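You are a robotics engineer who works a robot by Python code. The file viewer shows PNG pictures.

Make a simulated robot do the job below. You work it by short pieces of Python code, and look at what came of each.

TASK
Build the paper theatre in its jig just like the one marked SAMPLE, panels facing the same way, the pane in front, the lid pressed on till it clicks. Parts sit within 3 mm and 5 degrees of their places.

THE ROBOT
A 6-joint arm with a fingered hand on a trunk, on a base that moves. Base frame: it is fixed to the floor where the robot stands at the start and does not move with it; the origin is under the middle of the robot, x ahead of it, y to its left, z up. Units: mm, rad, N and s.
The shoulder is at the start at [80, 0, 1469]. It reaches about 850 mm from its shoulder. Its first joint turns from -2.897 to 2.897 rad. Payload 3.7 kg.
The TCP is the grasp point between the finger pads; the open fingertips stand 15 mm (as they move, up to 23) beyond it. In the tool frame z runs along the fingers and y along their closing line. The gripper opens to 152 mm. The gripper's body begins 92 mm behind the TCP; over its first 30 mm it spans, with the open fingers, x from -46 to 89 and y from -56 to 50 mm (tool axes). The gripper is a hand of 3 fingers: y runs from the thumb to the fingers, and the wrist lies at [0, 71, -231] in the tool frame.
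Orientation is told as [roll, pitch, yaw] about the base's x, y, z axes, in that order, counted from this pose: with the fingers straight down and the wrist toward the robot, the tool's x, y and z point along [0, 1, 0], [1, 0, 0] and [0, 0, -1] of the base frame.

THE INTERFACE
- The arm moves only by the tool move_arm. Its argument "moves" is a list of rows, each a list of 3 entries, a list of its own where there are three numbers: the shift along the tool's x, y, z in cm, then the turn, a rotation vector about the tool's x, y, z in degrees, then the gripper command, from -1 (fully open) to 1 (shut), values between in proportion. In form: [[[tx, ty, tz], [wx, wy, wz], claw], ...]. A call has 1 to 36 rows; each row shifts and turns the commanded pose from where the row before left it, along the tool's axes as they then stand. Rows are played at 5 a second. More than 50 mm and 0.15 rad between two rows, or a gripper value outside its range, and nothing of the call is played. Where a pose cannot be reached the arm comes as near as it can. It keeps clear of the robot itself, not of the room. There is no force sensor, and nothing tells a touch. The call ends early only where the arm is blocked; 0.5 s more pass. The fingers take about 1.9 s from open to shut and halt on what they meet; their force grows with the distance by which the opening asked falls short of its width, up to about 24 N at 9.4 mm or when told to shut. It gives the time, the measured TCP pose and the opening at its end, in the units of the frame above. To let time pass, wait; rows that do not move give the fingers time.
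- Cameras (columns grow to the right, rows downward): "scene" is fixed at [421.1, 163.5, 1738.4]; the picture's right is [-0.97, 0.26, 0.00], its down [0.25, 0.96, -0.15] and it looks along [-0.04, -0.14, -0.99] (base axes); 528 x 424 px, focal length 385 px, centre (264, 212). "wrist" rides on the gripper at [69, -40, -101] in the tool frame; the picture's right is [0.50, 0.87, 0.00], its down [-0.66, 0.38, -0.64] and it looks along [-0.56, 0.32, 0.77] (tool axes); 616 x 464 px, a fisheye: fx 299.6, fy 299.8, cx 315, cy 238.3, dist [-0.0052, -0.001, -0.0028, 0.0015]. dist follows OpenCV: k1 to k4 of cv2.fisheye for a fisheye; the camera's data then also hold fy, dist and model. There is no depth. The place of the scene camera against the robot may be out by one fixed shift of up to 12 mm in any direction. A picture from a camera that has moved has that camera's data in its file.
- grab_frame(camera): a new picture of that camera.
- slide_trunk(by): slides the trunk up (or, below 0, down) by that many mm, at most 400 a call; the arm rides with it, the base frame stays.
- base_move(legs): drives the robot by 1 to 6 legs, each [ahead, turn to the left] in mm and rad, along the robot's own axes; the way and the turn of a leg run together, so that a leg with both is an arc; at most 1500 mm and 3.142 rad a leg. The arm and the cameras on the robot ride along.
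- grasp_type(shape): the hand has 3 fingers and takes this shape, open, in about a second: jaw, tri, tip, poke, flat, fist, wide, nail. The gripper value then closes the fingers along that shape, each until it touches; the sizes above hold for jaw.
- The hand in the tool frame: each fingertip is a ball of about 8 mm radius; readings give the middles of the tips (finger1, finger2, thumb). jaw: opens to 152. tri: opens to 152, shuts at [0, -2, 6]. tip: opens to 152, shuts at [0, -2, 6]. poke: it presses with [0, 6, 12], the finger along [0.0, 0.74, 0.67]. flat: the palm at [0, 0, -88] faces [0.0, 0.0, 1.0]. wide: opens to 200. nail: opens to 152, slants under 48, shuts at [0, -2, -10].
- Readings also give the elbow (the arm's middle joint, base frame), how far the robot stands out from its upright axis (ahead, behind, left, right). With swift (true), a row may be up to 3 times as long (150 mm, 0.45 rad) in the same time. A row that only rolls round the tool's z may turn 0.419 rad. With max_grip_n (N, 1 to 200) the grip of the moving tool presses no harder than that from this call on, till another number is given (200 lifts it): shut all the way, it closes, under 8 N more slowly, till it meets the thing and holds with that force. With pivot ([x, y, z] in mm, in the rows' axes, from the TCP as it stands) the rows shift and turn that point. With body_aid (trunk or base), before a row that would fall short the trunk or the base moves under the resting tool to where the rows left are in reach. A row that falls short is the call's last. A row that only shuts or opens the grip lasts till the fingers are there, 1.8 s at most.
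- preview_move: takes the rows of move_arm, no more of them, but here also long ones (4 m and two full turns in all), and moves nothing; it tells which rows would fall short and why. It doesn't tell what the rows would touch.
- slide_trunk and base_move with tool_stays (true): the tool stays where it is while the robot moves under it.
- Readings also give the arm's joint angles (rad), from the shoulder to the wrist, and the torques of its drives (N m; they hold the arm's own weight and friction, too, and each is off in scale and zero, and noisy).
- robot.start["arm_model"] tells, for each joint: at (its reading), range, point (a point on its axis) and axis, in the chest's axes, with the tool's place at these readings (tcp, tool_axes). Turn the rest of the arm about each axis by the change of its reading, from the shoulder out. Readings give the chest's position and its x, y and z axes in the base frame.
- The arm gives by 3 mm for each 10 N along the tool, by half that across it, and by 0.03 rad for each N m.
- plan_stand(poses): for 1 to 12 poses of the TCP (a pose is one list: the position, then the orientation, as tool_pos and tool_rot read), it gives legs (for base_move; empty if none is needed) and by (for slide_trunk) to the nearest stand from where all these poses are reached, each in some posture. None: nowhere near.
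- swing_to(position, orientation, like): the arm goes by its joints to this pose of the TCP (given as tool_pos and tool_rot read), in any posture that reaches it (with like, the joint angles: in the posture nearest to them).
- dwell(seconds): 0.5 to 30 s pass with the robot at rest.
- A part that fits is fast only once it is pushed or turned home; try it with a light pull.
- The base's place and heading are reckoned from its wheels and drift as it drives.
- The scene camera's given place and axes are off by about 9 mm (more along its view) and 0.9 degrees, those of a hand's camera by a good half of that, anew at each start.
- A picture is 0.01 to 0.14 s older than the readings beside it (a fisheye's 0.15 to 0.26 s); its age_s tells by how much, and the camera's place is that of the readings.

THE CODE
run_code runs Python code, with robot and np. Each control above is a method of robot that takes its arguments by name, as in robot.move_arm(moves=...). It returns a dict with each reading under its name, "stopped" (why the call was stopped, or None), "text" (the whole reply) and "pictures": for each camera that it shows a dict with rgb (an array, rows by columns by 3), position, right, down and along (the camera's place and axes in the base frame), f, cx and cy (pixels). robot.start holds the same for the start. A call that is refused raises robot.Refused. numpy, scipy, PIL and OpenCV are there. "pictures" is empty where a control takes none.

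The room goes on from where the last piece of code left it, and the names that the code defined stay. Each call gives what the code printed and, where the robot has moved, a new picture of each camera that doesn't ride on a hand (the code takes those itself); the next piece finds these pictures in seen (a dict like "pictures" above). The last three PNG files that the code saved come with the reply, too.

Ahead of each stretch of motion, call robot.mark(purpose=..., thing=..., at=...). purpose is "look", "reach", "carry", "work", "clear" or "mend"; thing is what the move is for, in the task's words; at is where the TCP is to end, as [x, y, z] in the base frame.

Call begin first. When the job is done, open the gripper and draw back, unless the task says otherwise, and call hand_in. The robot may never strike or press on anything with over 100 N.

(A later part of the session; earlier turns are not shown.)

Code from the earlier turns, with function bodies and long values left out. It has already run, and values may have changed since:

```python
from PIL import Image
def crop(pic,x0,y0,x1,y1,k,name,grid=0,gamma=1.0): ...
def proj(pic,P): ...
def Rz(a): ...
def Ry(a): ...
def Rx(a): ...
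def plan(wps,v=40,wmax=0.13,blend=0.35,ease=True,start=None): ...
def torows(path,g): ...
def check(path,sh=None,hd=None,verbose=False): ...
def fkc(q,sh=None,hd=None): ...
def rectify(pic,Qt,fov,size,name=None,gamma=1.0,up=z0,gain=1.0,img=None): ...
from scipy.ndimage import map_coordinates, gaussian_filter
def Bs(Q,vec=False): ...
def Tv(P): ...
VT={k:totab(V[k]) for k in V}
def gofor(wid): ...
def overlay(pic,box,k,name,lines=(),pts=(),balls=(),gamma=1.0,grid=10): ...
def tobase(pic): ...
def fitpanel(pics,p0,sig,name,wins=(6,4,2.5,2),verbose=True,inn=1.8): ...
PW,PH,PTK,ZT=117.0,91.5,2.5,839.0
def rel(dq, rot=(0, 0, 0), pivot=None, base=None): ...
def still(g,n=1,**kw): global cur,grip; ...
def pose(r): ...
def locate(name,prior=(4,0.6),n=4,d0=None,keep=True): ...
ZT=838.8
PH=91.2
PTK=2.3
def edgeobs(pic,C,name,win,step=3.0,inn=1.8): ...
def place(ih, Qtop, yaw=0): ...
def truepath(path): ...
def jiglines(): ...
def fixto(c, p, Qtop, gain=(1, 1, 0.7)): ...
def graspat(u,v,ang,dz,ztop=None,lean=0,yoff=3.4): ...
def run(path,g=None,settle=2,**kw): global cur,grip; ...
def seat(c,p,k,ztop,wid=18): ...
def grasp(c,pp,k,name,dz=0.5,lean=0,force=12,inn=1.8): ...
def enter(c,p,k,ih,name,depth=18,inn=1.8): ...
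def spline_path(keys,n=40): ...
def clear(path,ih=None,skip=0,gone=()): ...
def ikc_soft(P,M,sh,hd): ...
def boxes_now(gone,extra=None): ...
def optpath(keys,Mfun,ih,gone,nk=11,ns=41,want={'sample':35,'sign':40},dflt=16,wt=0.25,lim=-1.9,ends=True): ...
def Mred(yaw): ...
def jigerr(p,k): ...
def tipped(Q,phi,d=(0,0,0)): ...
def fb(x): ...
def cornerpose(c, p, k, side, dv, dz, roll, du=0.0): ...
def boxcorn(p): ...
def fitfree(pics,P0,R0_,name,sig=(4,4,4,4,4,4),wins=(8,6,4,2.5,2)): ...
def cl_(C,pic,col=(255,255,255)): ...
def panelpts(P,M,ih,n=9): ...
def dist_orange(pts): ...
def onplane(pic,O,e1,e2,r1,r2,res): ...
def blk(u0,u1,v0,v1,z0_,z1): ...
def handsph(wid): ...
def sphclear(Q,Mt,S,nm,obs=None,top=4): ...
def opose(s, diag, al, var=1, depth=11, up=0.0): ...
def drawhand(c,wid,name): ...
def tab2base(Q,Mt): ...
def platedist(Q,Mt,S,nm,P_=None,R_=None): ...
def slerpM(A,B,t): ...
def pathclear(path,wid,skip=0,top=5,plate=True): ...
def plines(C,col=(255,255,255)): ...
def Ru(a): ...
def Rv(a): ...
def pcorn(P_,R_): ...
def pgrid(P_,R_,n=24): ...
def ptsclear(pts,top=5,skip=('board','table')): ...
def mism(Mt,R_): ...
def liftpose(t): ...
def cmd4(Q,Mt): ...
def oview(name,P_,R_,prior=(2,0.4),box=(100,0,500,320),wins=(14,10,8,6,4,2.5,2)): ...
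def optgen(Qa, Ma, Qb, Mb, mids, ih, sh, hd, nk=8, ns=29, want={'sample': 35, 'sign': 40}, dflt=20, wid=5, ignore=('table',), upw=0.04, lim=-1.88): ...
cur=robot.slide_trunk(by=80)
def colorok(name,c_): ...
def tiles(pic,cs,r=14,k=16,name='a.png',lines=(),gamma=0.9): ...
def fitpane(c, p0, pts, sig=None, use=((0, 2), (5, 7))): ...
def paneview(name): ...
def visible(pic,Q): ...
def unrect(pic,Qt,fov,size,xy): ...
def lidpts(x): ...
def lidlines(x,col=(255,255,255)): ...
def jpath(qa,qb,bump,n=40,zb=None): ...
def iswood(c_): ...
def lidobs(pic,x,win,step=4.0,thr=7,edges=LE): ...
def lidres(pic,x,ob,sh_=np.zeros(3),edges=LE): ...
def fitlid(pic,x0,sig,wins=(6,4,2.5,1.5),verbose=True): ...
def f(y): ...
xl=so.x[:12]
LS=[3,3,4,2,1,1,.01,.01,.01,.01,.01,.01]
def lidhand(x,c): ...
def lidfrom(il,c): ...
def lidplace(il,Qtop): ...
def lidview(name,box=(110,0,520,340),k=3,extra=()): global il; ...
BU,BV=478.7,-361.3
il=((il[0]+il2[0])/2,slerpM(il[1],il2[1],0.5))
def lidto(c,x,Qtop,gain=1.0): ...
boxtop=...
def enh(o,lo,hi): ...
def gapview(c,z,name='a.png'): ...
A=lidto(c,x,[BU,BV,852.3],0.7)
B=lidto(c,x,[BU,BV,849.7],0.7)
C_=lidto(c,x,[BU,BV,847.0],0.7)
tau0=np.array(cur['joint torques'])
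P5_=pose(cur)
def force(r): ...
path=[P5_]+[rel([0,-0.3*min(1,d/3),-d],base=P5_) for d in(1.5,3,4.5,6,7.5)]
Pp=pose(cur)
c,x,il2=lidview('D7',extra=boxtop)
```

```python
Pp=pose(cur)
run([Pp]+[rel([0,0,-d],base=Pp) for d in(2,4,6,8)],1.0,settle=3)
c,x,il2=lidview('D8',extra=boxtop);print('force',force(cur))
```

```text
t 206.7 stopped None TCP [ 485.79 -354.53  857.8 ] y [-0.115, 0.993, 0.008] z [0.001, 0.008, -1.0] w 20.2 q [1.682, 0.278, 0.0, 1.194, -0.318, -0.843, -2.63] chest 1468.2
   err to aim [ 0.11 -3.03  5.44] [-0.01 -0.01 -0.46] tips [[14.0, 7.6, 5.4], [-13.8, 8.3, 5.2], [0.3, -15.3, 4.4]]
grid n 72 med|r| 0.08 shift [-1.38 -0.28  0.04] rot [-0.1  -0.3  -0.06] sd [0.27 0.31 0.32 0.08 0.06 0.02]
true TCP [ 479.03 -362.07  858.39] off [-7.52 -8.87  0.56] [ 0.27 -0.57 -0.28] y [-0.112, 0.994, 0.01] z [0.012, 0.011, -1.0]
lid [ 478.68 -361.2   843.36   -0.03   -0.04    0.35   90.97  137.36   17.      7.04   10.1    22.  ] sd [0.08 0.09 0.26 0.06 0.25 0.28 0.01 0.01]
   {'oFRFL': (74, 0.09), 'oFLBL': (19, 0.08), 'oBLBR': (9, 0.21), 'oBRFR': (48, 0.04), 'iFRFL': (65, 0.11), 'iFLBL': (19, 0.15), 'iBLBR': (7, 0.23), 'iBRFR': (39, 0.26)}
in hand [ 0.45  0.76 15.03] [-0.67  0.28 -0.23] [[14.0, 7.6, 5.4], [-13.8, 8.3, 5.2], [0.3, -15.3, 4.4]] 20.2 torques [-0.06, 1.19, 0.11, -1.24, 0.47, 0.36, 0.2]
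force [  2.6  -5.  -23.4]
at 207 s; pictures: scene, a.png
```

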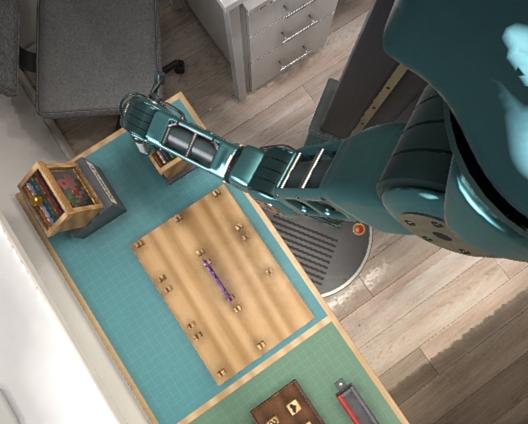

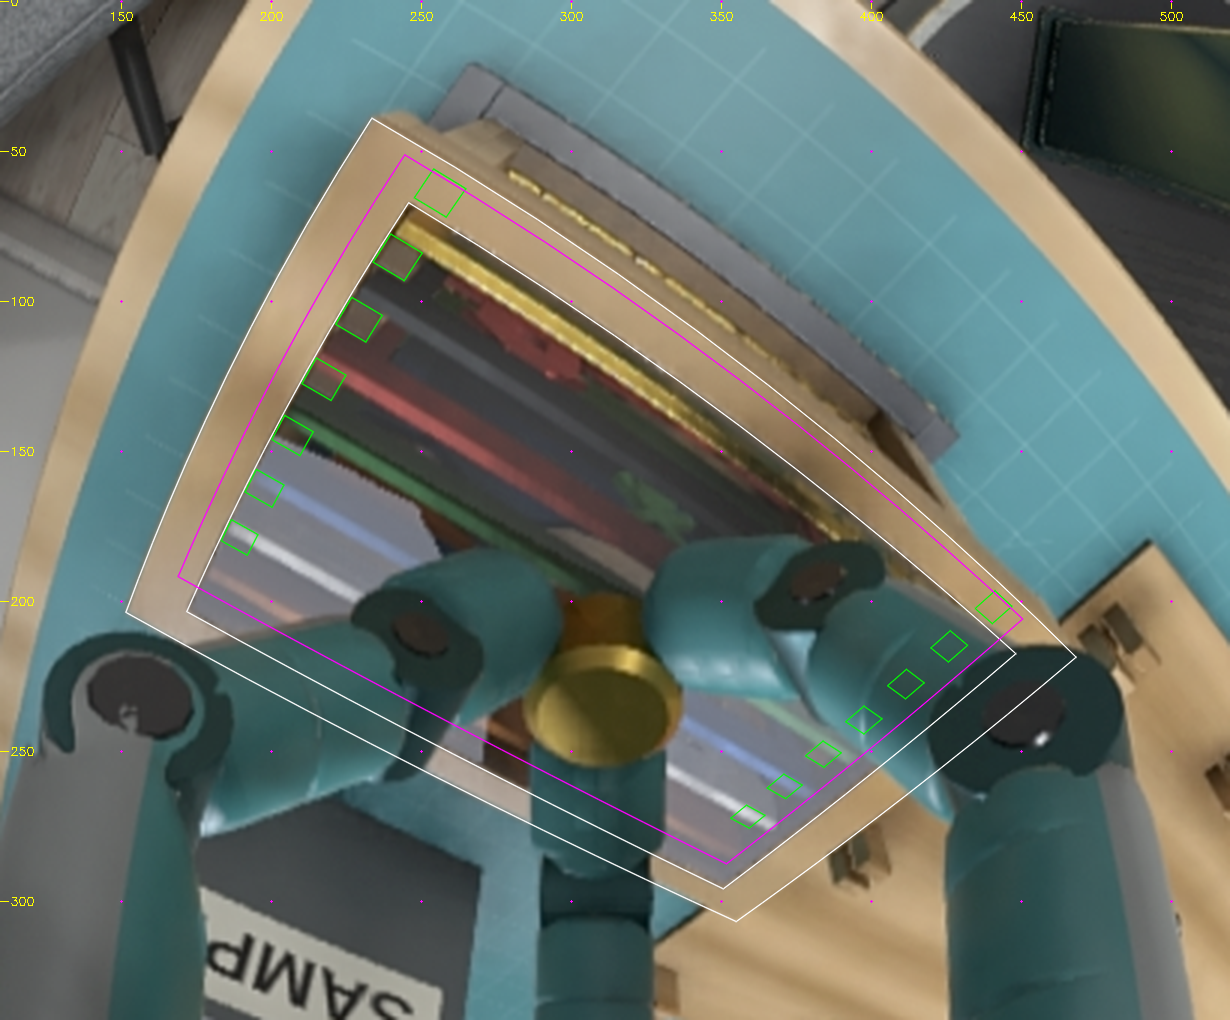

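```python
Pp=pose(cur)
robot.mark(purpose='work',thing='the lid',at=rel([0,0,5])[0].tolist())
run([Pp]+[rel([0,0.15*d,d],base=Pp) for d in(1.25,2.5,3.75,5)],1.0,settle=3)
c,x,il2=lidview('D9',extra=boxtop);print('force',force(cur))
```

```text
t 208.2 stopped None TCP [ 485.98 -354.28  858.3 ] y [-0.116, 0.993, 0.011] z [-0.001, 0.011, -1.0] w 20.2 q [1.681, 0.272, 0.0, 1.204, -0.318, -0.853, -2.63] chest 1467.4
   err to aim [-0.57 -1.83 -4.53] [ 0.26  0.18 -0.05] tips [[14.0, 7.6, 5.4], [-13.8, 8.3, 5.2], [0.3, -15.3, 4.4]]
grid n 72 med|r| 0.10 shift [-1.02  1.24 -0.06] rot [-0.13 -0.21  0.05] sd [0.29 0.36 0.36 0.1  0.07 0.02]
true TCP [ 479.06 -361.73  858.99] off [-7.52 -7.37  0.38] [ 0.22 -0.54 -0.18] y [-0.11, 0.994, 0.012] z [0.01, 0.013, -1.0]
lid [ 478.74 -361.26  843.38   -0.03   -0.11    0.33   90.97  137.36   17.      7.04   10.1    22.  ] sd [0.08 0.09 0.27 0.06 0.25 0.29 0.01 0.01]
   {'oFRFL': (75, 0.07), 'oFLBL': (19, 0.05), 'oBLBR': (9, 0.18), 'oBRFR': (47, 0.03), 'iFRFL': (64, 0.12), 'iFLBL': (18, 0.13), 'iBLBR': (7, 0.2), 'iBRFR': (39, 0.14)}
in hand [ 0.45  0.32 15.61] [-0.51  0.13 -0.32] [[14.0, 7.6, 5.4], [-13.8, 8.3, 5.2], [0.3, -15.3, 4.4]] 20.2 torques [-0.44, 2.8, 0.09, 0.72, 0.67, 0.07, 0.18]
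force [  1.6  -0.5 -13.6]
at 208 s; pictures: scene, a.png
```

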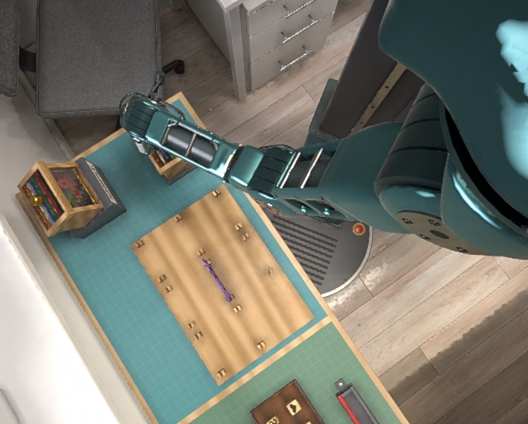

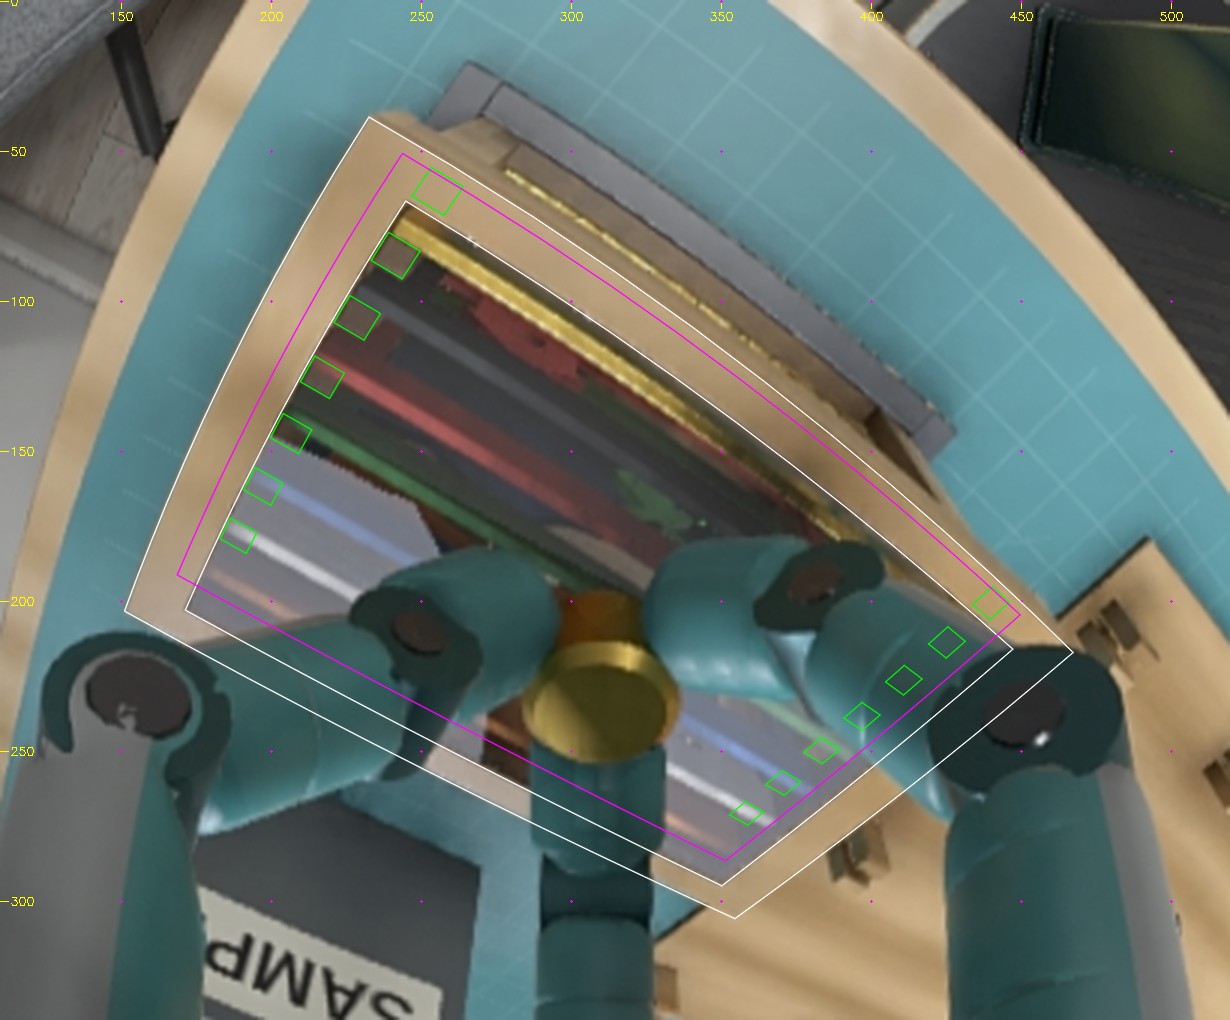

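```python
Pp=pose(cur);cD9=c
run([Pp]+[rel([0,0,d],base=Pp) for d in(3,6,8.5,10.5,12,13.3)],1.0,settle=3)
c,x,il2=lidview('D10',extra=boxtop);print('force',force(cur))
# compare, in the lid's own frame, the box under the glass before and after the pull
def lidframe_view(c,x,dz,res=0.16):
    R_=Rz(np.radians(x[3]))@Ry(np.radians(x[4]))@Rx(np.radians(x[5]))
    return onplane(c,x[:3]+R_@[0,0,dz],R_[:,1],R_[:,0],(75,-75),(50,-62),res)
xD9,_=fitlid(cD9,np.r_[478.74,-361.26,843.38,0,-0.1,0.3,xl[6:]],LS,wins=(2.5,1.5),verbose=False)
Image.fromarray(np.vstack([lidframe_view(cD9,xD9,-11),lidframe_view(c,x,-11)])).save('b.png')
```

```text
t 210.1 stopped None TCP [ 485.96 -350.9   860.2 ] y [-0.113, 0.993, 0.02] z [-0.004, 0.02, -1.0] w 19.4 q [1.682, 0.26, 0.0, 1.241, -0.307, -0.881, -2.644] chest 1466.6
   err to aim [ -0.63   3.47 -11.7 ] [ 0.59  0.29 -0.04] tips [[14.0, 7.6, 5.4], [-15.0, 8.4, 5.3], [0.1, -15.1, 5.2]]
grid n 84 med|r| 0.09 shift [ 0.02  1.43 -1.04] rot [-0.14 -0.32 -0.  ] sd [0.25 0.21 0.19 0.05 0.06 0.02]
true TCP [ 478.24 -359.    861.9 ] off [-6.18 -7.13 -0.44] [ 0.18 -0.7  -0.23] y [-0.11, 0.994, 0.021] z [0.008, 0.022, -1.0]
lid [ 478.1  -358.92  844.81    0.01   -0.03   -0.64   90.97  137.36   17.      7.04   10.1    22.  ] sd [0.09 0.09 0.29 0.07 0.27 0.3  0.01 0.01]
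   {'oFRFL': (74, 0.04), 'oFLBL': (17, -0.0), 'oBLBR': (9, 0.26), 'oBRFR': (47, 0.04), 'iFRFL': (64, 0.12), 'iFLBL': (17, 0.09), 'iBLBR': (6, 0.14), 'iBRFR': (38, 0.24)}
in hand [ 0.3  -0.26 17.09] [ 0.98  0.23 -0.39] [[14.0, 7.6, 5.4], [-15.0, 8.4, 5.3], [0.1, -15.1, 5.2]] 19.4 torques [0.03, 9.13, 0.14, 4.97, -0.41, 0.75, -0.03]
force [ 0.4 -1.4  0.1]
at 210 s; pictures: scene, a.png, b.png
```

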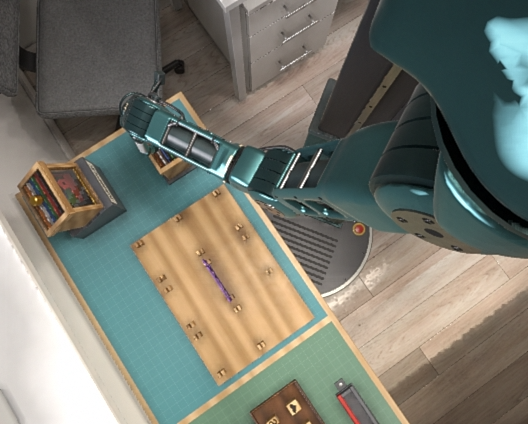

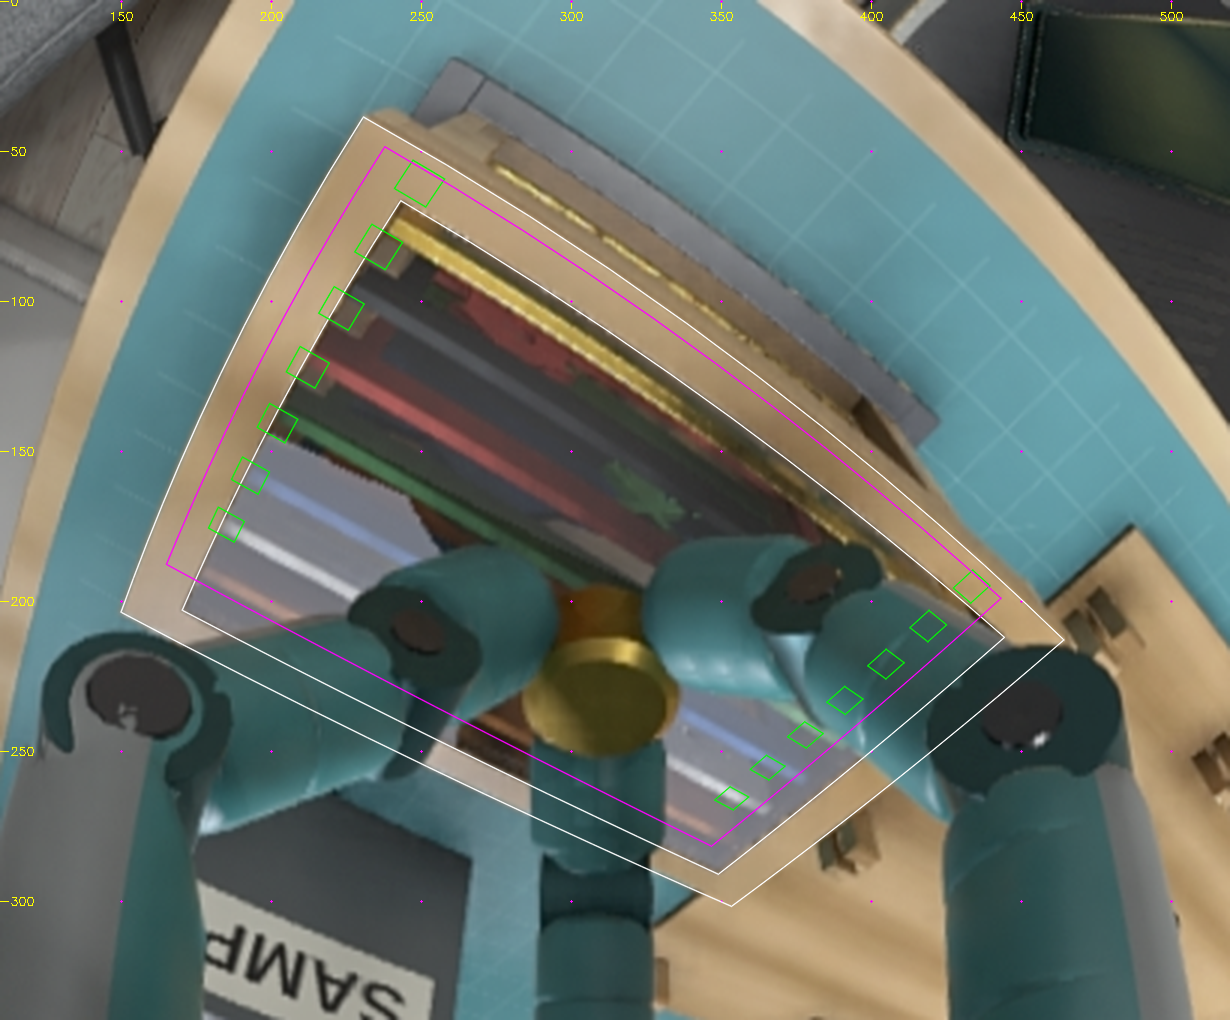

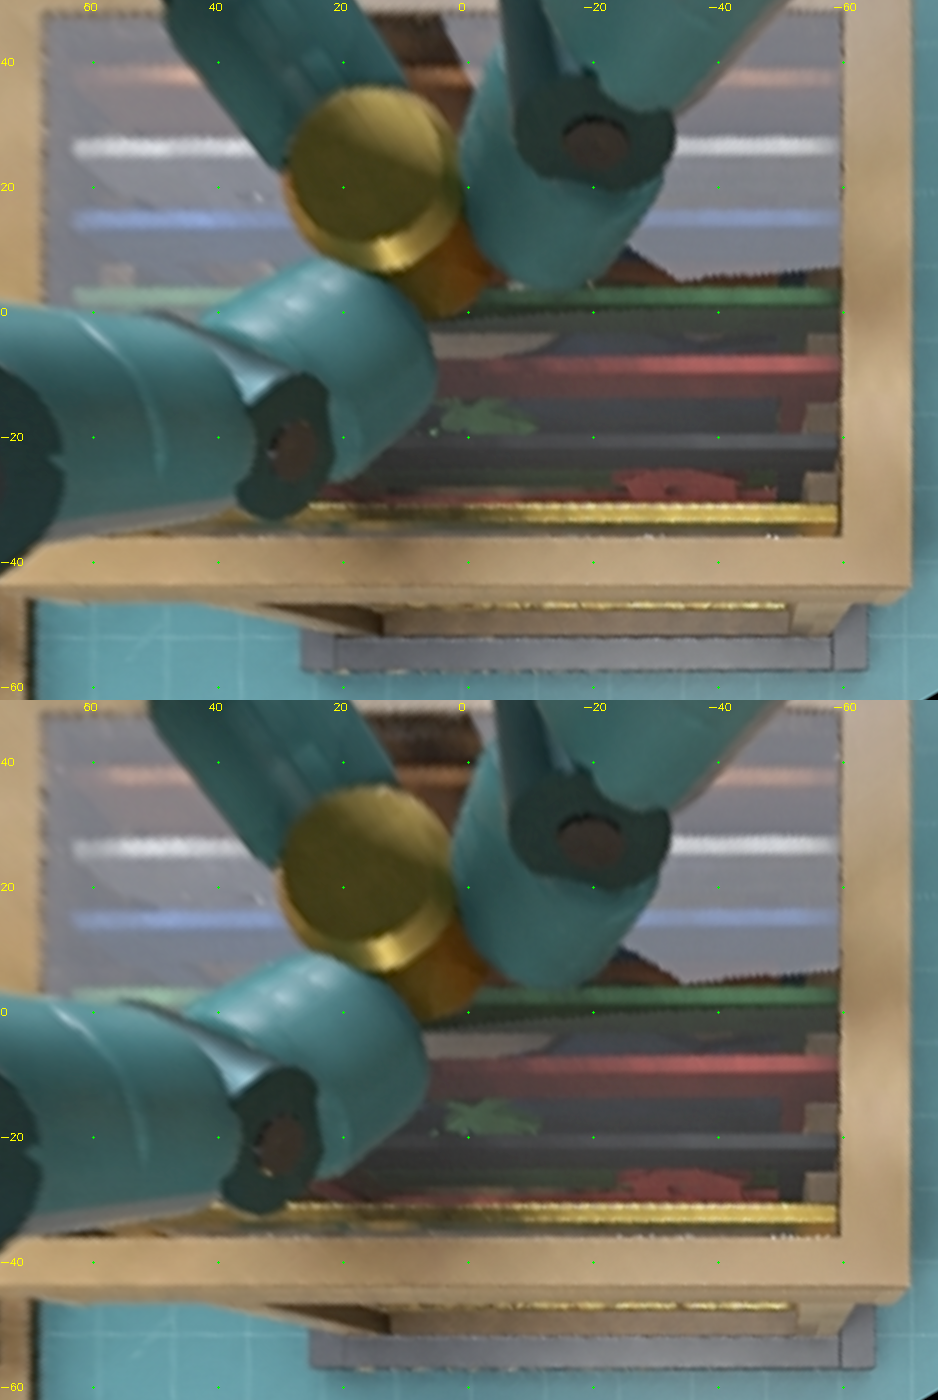

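```python
res=0.16
def stripes(k,x0):
    c_=tobase(VT[k]);xx,_=fitlid(c_,np.r_[x0,xl[6:]],LS,wins=(3,2,1.5),verbose=False)
    R_=Rz(np.radians(xx[3]))@Ry(np.radians(xx[4]))@Rx(np.radians(xx[5]))
    def samp(us,vs,dz):
        U,V=np.meshgrid(us,vs,indexing='ij');uv=proj(c_,Bs(xx[:3]+np.stack([U,V,0*U+dz],-1).reshape(-1,3)@R_.T))
        return np.stack([map_coordinates(c_['rgb'][...,i].astype(float),[uv[:,1],uv[:,0]],order=3) for i in range(3)],-1).reshape(*U.shape,3)
    def cen(xs,y): y=np.maximum(y-(y.min()+y.max())/2,0);return round(float((xs*y).sum()/y.sum()),2)
    out=[]
    for u0,f_ in((22.5,lambda a:a.sum(-1)),(11,lambda a:a[...,2]-a[...,0]),(-0.5,lambda a:a[...,1]-a[...,0]),(-11.5,lambda a:a[...,0]-a[...,1]),(-34,lambda a:a[...,0]-a[...,2])):
        us=np.arange(u0-3.5,u0+3.5,0.1);out.append(cen(us,f_(samp(us,np.arange(-52,-36,0.5),-5)).mean(1)))
    vs=np.arange(52,64,0.1);y=samp(np.arange(21.5,23.5,0.3),vs,-5).sum(-1).mean(0);e=vs[np.argmax(y<(y[:15].mean()+y[-15:].mean())/2)]
    print(k,'lid',xx[:6].round(2),'panel tops seen at u',out,'white left end v %.1f'%e)
for k,x0 in(('D5',[478.86,-360.81,847.5,0,0.3,-0.2]),('D6',[478.5,-360.8,844.5,0,0,0.3]),('D7',[478.5,-361,843.3,0,0,.4]),('D8',[478.7,-361.2,843.4,0,0,.35]),('D9',[478.7,-361.3,843.4,0,-.1,.3]),('D10',[478.1,-358.9,844.8,0,0,-.64])): stripes(k,x0)
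```

```text
D5 lid [ 478.86 -360.81  847.52   -0.07    0.29   -0.19] panel tops seen at u [19.58, 8.57, -2.93, -13.03, -34.98] white left end v 52.0
D6 lid [ 478.51 -360.77  844.51   -0.01   -0.04    0.32] panel tops seen at u [21.42, 10.47, -1.39, -11.63, -34.16] white left end v 56.9
D7 lid [ 478.54 -361.05  843.27   -0.     -0.05    0.46] panel tops seen at u [22.33, 11.27, -0.71, -11.05, -33.8] white left end v 55.7
D8 lid [ 478.67 -361.21  843.34   -0.03   -0.      0.39] panel tops seen at u [22.29, 11.21, -0.76, -11.08, -33.78] white left end v 57.9
D9 lid [ 478.74 -361.27  843.36   -0.03   -0.08    0.36] panel tops seen at u [22.28, 11.23, -0.75, -11.07, -33.79] white left end v 57.6
D10 lid [ 478.08 -358.89  844.89   -0.     -0.02   -0.74] panel tops seen at u [22.34, 11.29, -0.72, -11.05, -33.77] white left end v 54.8
at 210 s; pictures: none, as the robot has not moved
```

```python
Pp=pose(cur)
robot.mark(purpose='work',thing='the lid',at=rel([0.3,-1.5,-2])[0].tolist())
run([Pp,rel([0.2,-1.0,-1.6],base=Pp),rel([0.3,-1.5,-3.2],base=Pp)],1.0,settle=2)
c,x,il2=lidview('D11',extra=boxtop);print('force',force(cur))
if abs(x[2]-843.35)<0.6 and abs(x[1]-BV)<1.0:
    robot.mark(purpose='clear',thing='the lid',at=rel([0,0,60])[0].tolist())
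    still(gofor(56),4)
    c=locate('D12');x,ob=fitlid(c,x,LS,wins=(4,2.5,1.5))
    overlay(c,(110,0,520,340),3,'a.png',lines=lidlines(x)[:2]+jiglines(),gamma=0.85,grid=50)
```

```text
t 211.0 stopped None TCP [ 485.61 -351.62  859.5 ] y [-0.113, 0.993, 0.02] z [-0.004, 0.02, -1.0] w 19.4 q [1.684, 0.267, 0.0, 1.223, -0.307, -0.873, -2.642] chest 1466.6
   err to aim [0.88 1.75 0.35] [ 0.03 -0.01 -0.06] tips [[14.0, 7.6, 5.4], [-15.0, 8.4, 5.3], [0.1, -15.1, 5.2]]
grid n 79 med|r| 0.09 shift [0.2  0.45 0.11] rot [-0.1  -0.14 -0.02] sd [0.26 0.22 0.2  0.05 0.06 0.02]
true TCP [ 478.6  -361.24  860.35] off [-6.34 -7.92  0.43] [ 0.21 -0.55 -0.25] y [-0.11, 0.994, 0.022] z [0.008, 0.023, -1.0]
lid [ 478.37 -360.81  843.54   -0.16   -0.01    0.34   90.97  137.36   17.      7.04   10.1    22.  ] sd [0.08 0.09 0.28 0.06 0.26 0.29 0.01 0.01]
   {'oFRFL': (75, 0.05), 'oFLBL': (17, 0.09), 'oBLBR': (8, 0.24), 'oBRFR': (47, 0.04), 'iFRFL': (64, 0.11), 'iFLBL': (18, 0.16), 'iBLBR': (6, 0.08), 'iBRFR': (38, 0.08)}
in hand [ 0.36  0.09 16.81] [ 0.03  0.16 -0.21] [[14.0, 7.6, 5.4], [-15.0, 8.4, 5.3], [0.1, -15.1, 5.2]] 19.4 torques [-0.02, 8.1, 0.09, 4.89, -0.25, 0.71, -0.02]
force [-0.   0.1  0.3]
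t 213.0 stopped None TCP [ 485.61 -351.62  859.  ] y [-0.113, 0.993, 0.02] z [-0.004, 0.02, -1.0] w 55.7 q [1.684, 0.269, 0.0, 1.22, -0.309, -0.871, -2.641] chest 1466.6
   tips [[30.8, 17.9, 5.8], [-30.5, 18.1, 6.1], [0.0, -36.3, 5.4]]
grid n 79 med|r| 0.07 shift [0.05 0.55 0.08] rot [-0.12 -0.13 -0.02] sd [0.26 0.23 0.19 0.05 0.06 0.02]
true TCP [ 478.52 -361.2   859.87] off [-6.46 -7.84  0.4 ] [ 0.17 -0.55 -0.25] y [-0.11, 0.994, 0.021] z [0.007, 0.022, -1.0]
lid [ 478.24 -360.79  843.44   -0.16   -0.14    0.38   90.97  137.36   17.      7.04   10.1    22.  ] sd [0.08 0.09 0.26 0.08 0.21 0.31 0.01 0.01]
   {'oFRFL': (41, 0.06), 'oFLBL': (27, 0.06), 'oBLBR': (6, 0.22), 'oBRFR': (44, 0.01), 'iFRFL': (35, 0.08), 'iFLBL': (28, 0.08), 'iBLBR': (5, 0.21), 'iBRFR': (33, 0.05)}
at 213 s; pictures: scene, a.png
```

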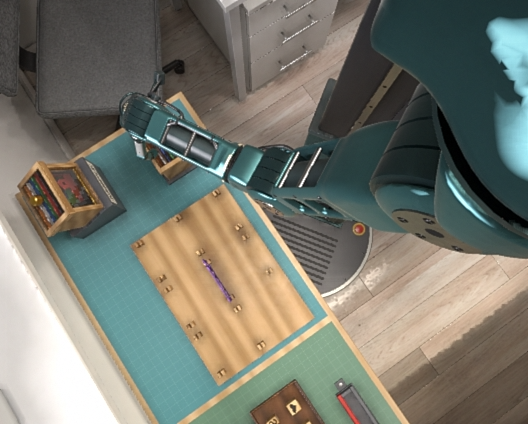

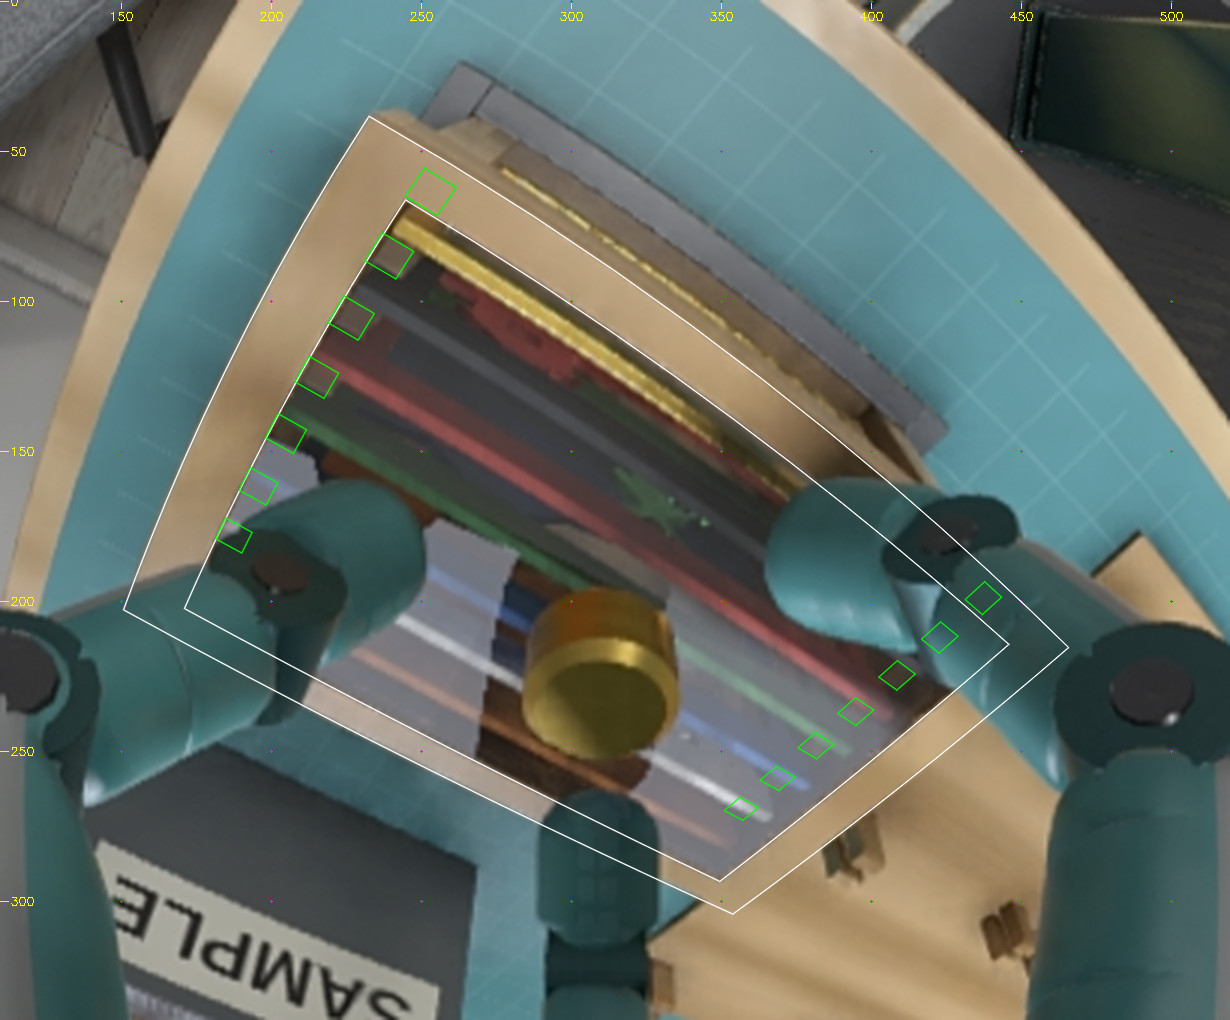

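```python
wps=[rel([0,0,48]),rel([-140,25,95])]
path=plan(wps,v=32,wmax=0.1);check(path)
gs=[gofor(56)]*2+[-1.0]*(len(path)-3)
tx=robot.preview_move(moves=torows(path,gs))['text'];print(tx)
if tx.startswith('every'):
    robot.mark(purpose='clear',thing='the paper theatre',at=path[-1][0].tolist())
    run(path,gs,settle=3)
    c=locate('E1',keep=False)
    Image.fromarray(c['rgb'].astype(np.uint8)).resize((1232,928),Image.LANCZOS).save('a.png')
    ims=[rectify(c,[455,-361,800],42,(750,700),None,0.7),rectify(tobase(VT['L1']),[700,-361,895],32,(750,700),None,0.7)]
    Image.fromarray(np.hstack(ims)).save('b.png')
```

```text
rows 8 min margin -0.13 max joint step 0.12 end q [ 2.05  0.07  1.86 -0.01 -1.25 -3.13]
would fall short: row 7, 8 (row 7: joint 6 at its end (1 is at the shoulder); short by 23.0 mm and 0.0 rad; no clear posture reaches the last pose from here; it does with the base 100.0 mm ahead and 0.0 to the left; it does with the tool turned by [-0.244, 0.087, 0.0] rad about the base axes; with body_aid the robot looks for a place from which the rows are in reach)
fingertips at the last pose, as now bent (base frame): [[394.0, -199.0, 948.0], [450.0, -173.0, 948.0], [445.0, -235.0, 947.0]]
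at 213 s; pictures: scene
```

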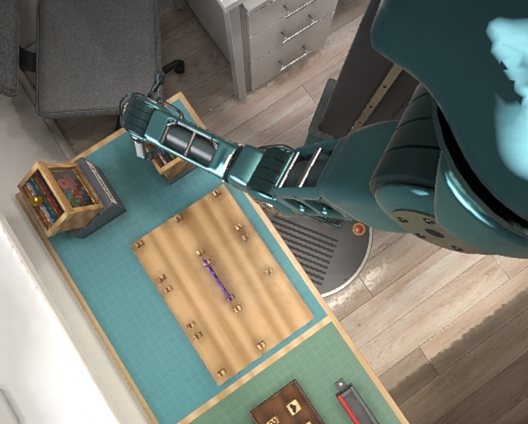

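```python
wps=[rel([0,0,48]),rel([-150,25,90],(0,0,-25))]
path=plan(wps,v=32,wmax=0.12);check(path)
gs=[gofor(56)]*2+[-1.0]*(len(path)-3)
tx=robot.preview_move(moves=torows(path,gs))['text'];print(tx)
if tx.startswith('every'):
    robot.mark(purpose='clear',thing='the paper theatre',at=path[-1][0].tolist())
    run(path,gs,settle=3)
    c=locate('E1',keep=False)
    Image.fromarray(c['rgb'].astype(np.uint8)).resize((1232,928),Image.LANCZOS).save('a.png')
    ims=[rectify(c,[455,-361,800],42,(750,700),None,0.7),rectify(tobase(VT['L1']),[700,-361,895],32,(750,700),None,0.7)]
    Image.fromarray(np.hstack(ims)).save('b.png')
```

```text
rows 8 min margin 0.30 max joint step 0.13 end q [ 1.99  0.08  1.82 -0.32 -1.3  -2.65]
every row is in reach
fingertips at the last pose, as now bent (base frame): [[389.0, -187.0, 943.0], [451.0, -187.0, 943.0], [420.0, -241.0, 942.0]]
t 215.3 stopped None TCP [ 334.61 -325.35  948.7 ] y [0.315, 0.949, 0.02] z [0.003, 0.02, -1.0] w 151.8 q [1.99, 0.073, 0.0, 1.827, -0.323, -1.302, -2.648] chest 1466.6
   err to aim [-0.37  3.01 -0.78] [0.09 0.14 0.07] tips [[73.0, 42.8, 6.9], [-73.2, 42.3, 6.4], [0.9, -83.8, 6.3]]
grid n 131 med|r| 0.13 shift [-3.14  2.51  0.54] rot [-0.9  -0.66  0.04] sd [0.54 0.45 0.65 0.06 0.1  0.04]
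true TCP [ 326.3  -332.88  952.32] off [-8.44 -6.81  1.88] [-0.41 -0.75 -0.19] y [0.318, 0.948, 0.016] z [0.017, 0.011, -1.0]
at 215 s; pictures: scene, a.png, b.png
```

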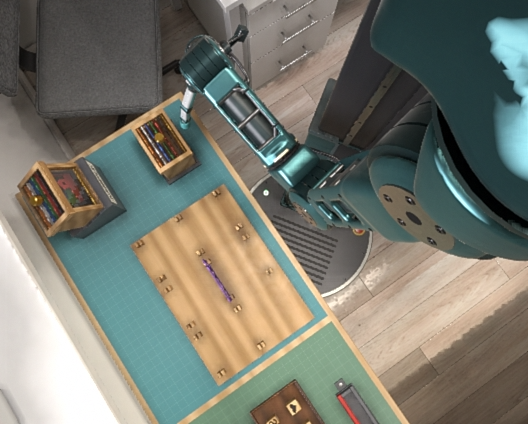

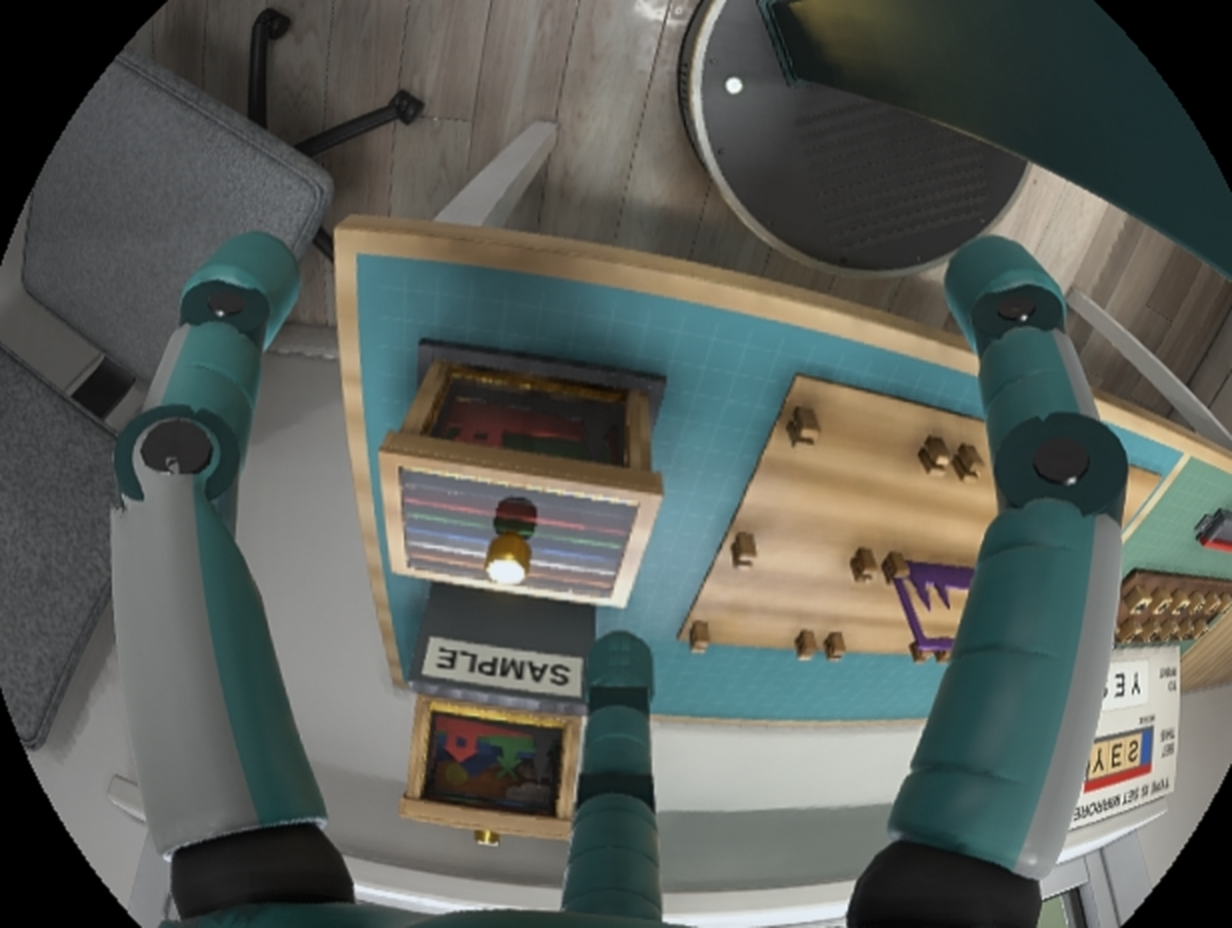

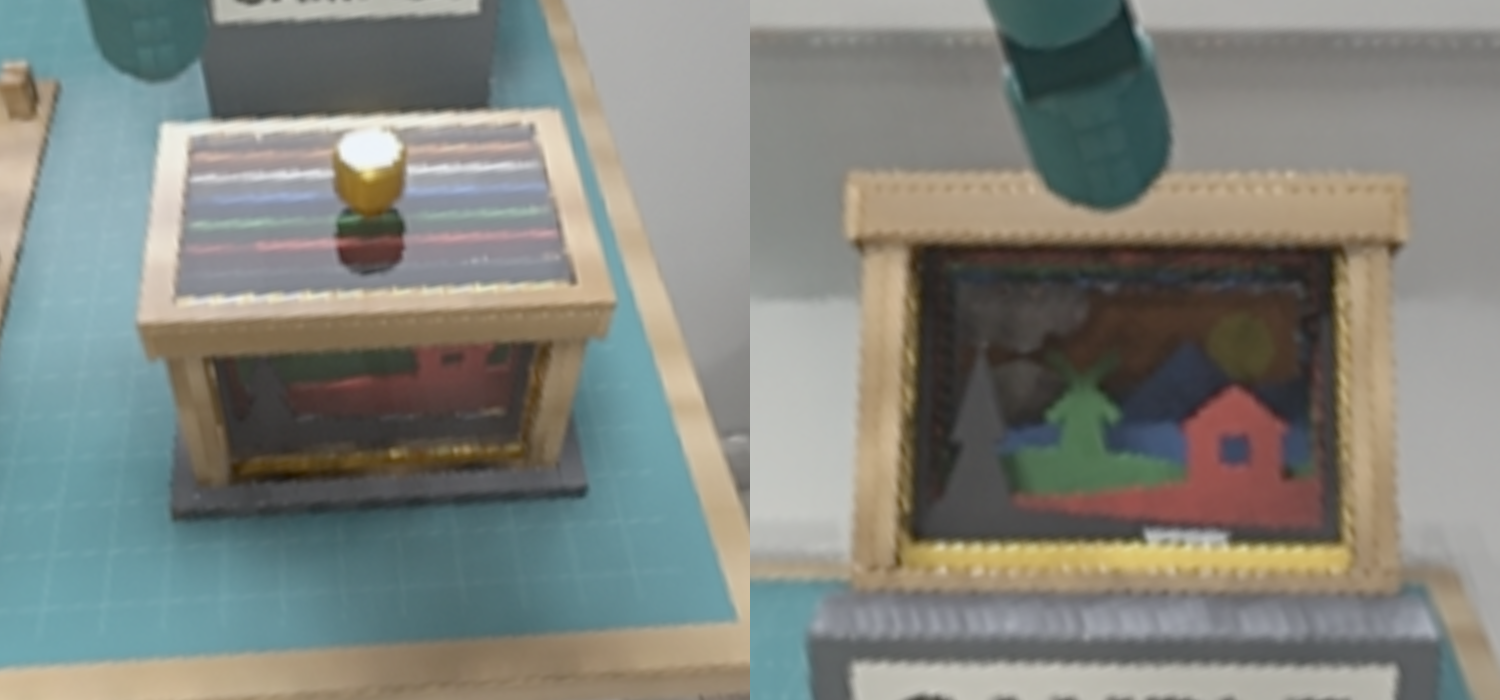

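```python
x,ob=fitlid(c,np.r_[478.3,-360.8,843.4,0,0,0,xl[6:]],LS,wins=(4,2.5,1.5))
pp,_=fitpanel([tobase(VT['V7'])],np.r_[552,-6,ZT,0,0,0,PW,PH,PTK],[3,3,1,2,3,0.5,.05,.05,.05],'purple')
S=robot.grab_frame(camera='scene')['pictures']['scene']
crop(S,10,95,210,250,6,'a.png',50,0.8)
ims=[onplane(tobase(VT['U4']),[490.4,-362.7,0],[0,1,0],[0,0,1],(70,-70),(955,850),0.25),onplane(tobase(VT['L2']),[553.8,130.3,0],[0,1,0],[0,0,1],(70,-70),(847,742),0.25)]
Image.fromarray(np.hstack(ims)).save('b.png')
```

```text
lid [ 477.77 -360.84  844.28   -0.14   -0.07   -0.02   90.97  137.36   17.      7.05   10.1    22.  ] sd [1.07 0.41 1.09 0.39 0.52 0.5  0.01 0.01]
   {'oFRFL': (35, -0.01), 'oFLBL': (1, -0.16), 'oBLBR': (2, -0.01), 'oBRFR': (17, 0.05), 'iFRFL': (27, -1.28), 'iBRFR': (14, 0.13)}
purple fit [550.98  -6.42 839.     0.1   -1.89   0.17 117.    91.2    2.3 ] sd [0.39 0.95 0.71 0.15 0.15 0.28 0.05 0.05 0.05]
   {(2, 3): (32, 0.04), (0, 2): (29, -0.02), (4, 5): (26, 0.01), (5, 7): (23, -0.02)} med 0.10
at 215 s; pictures: a.png, b.png
```

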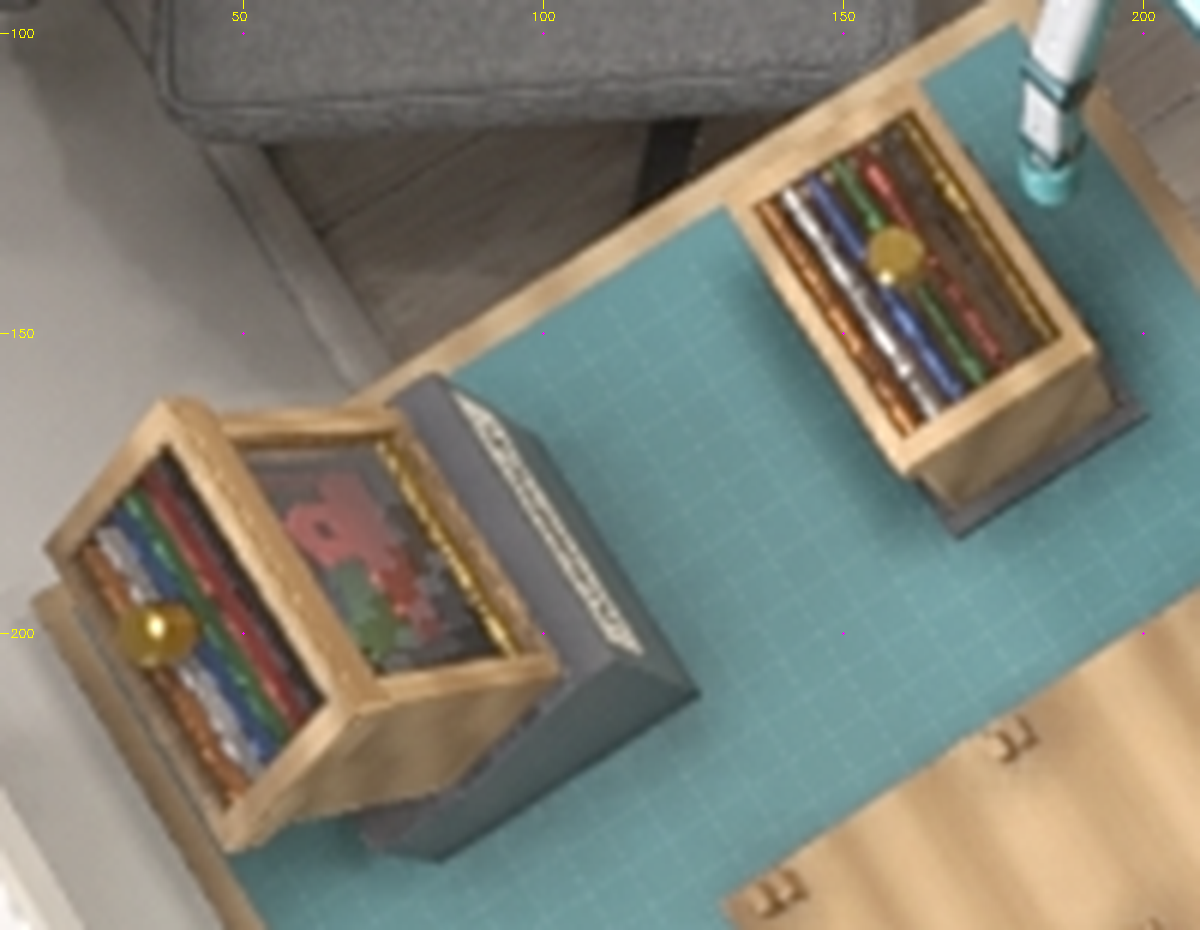

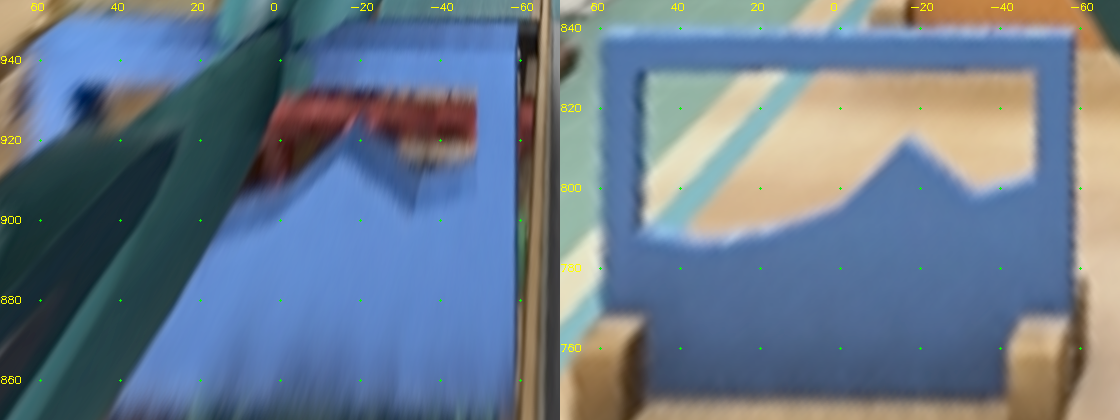

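Request:
hand_in()

```text
Handed in.
```

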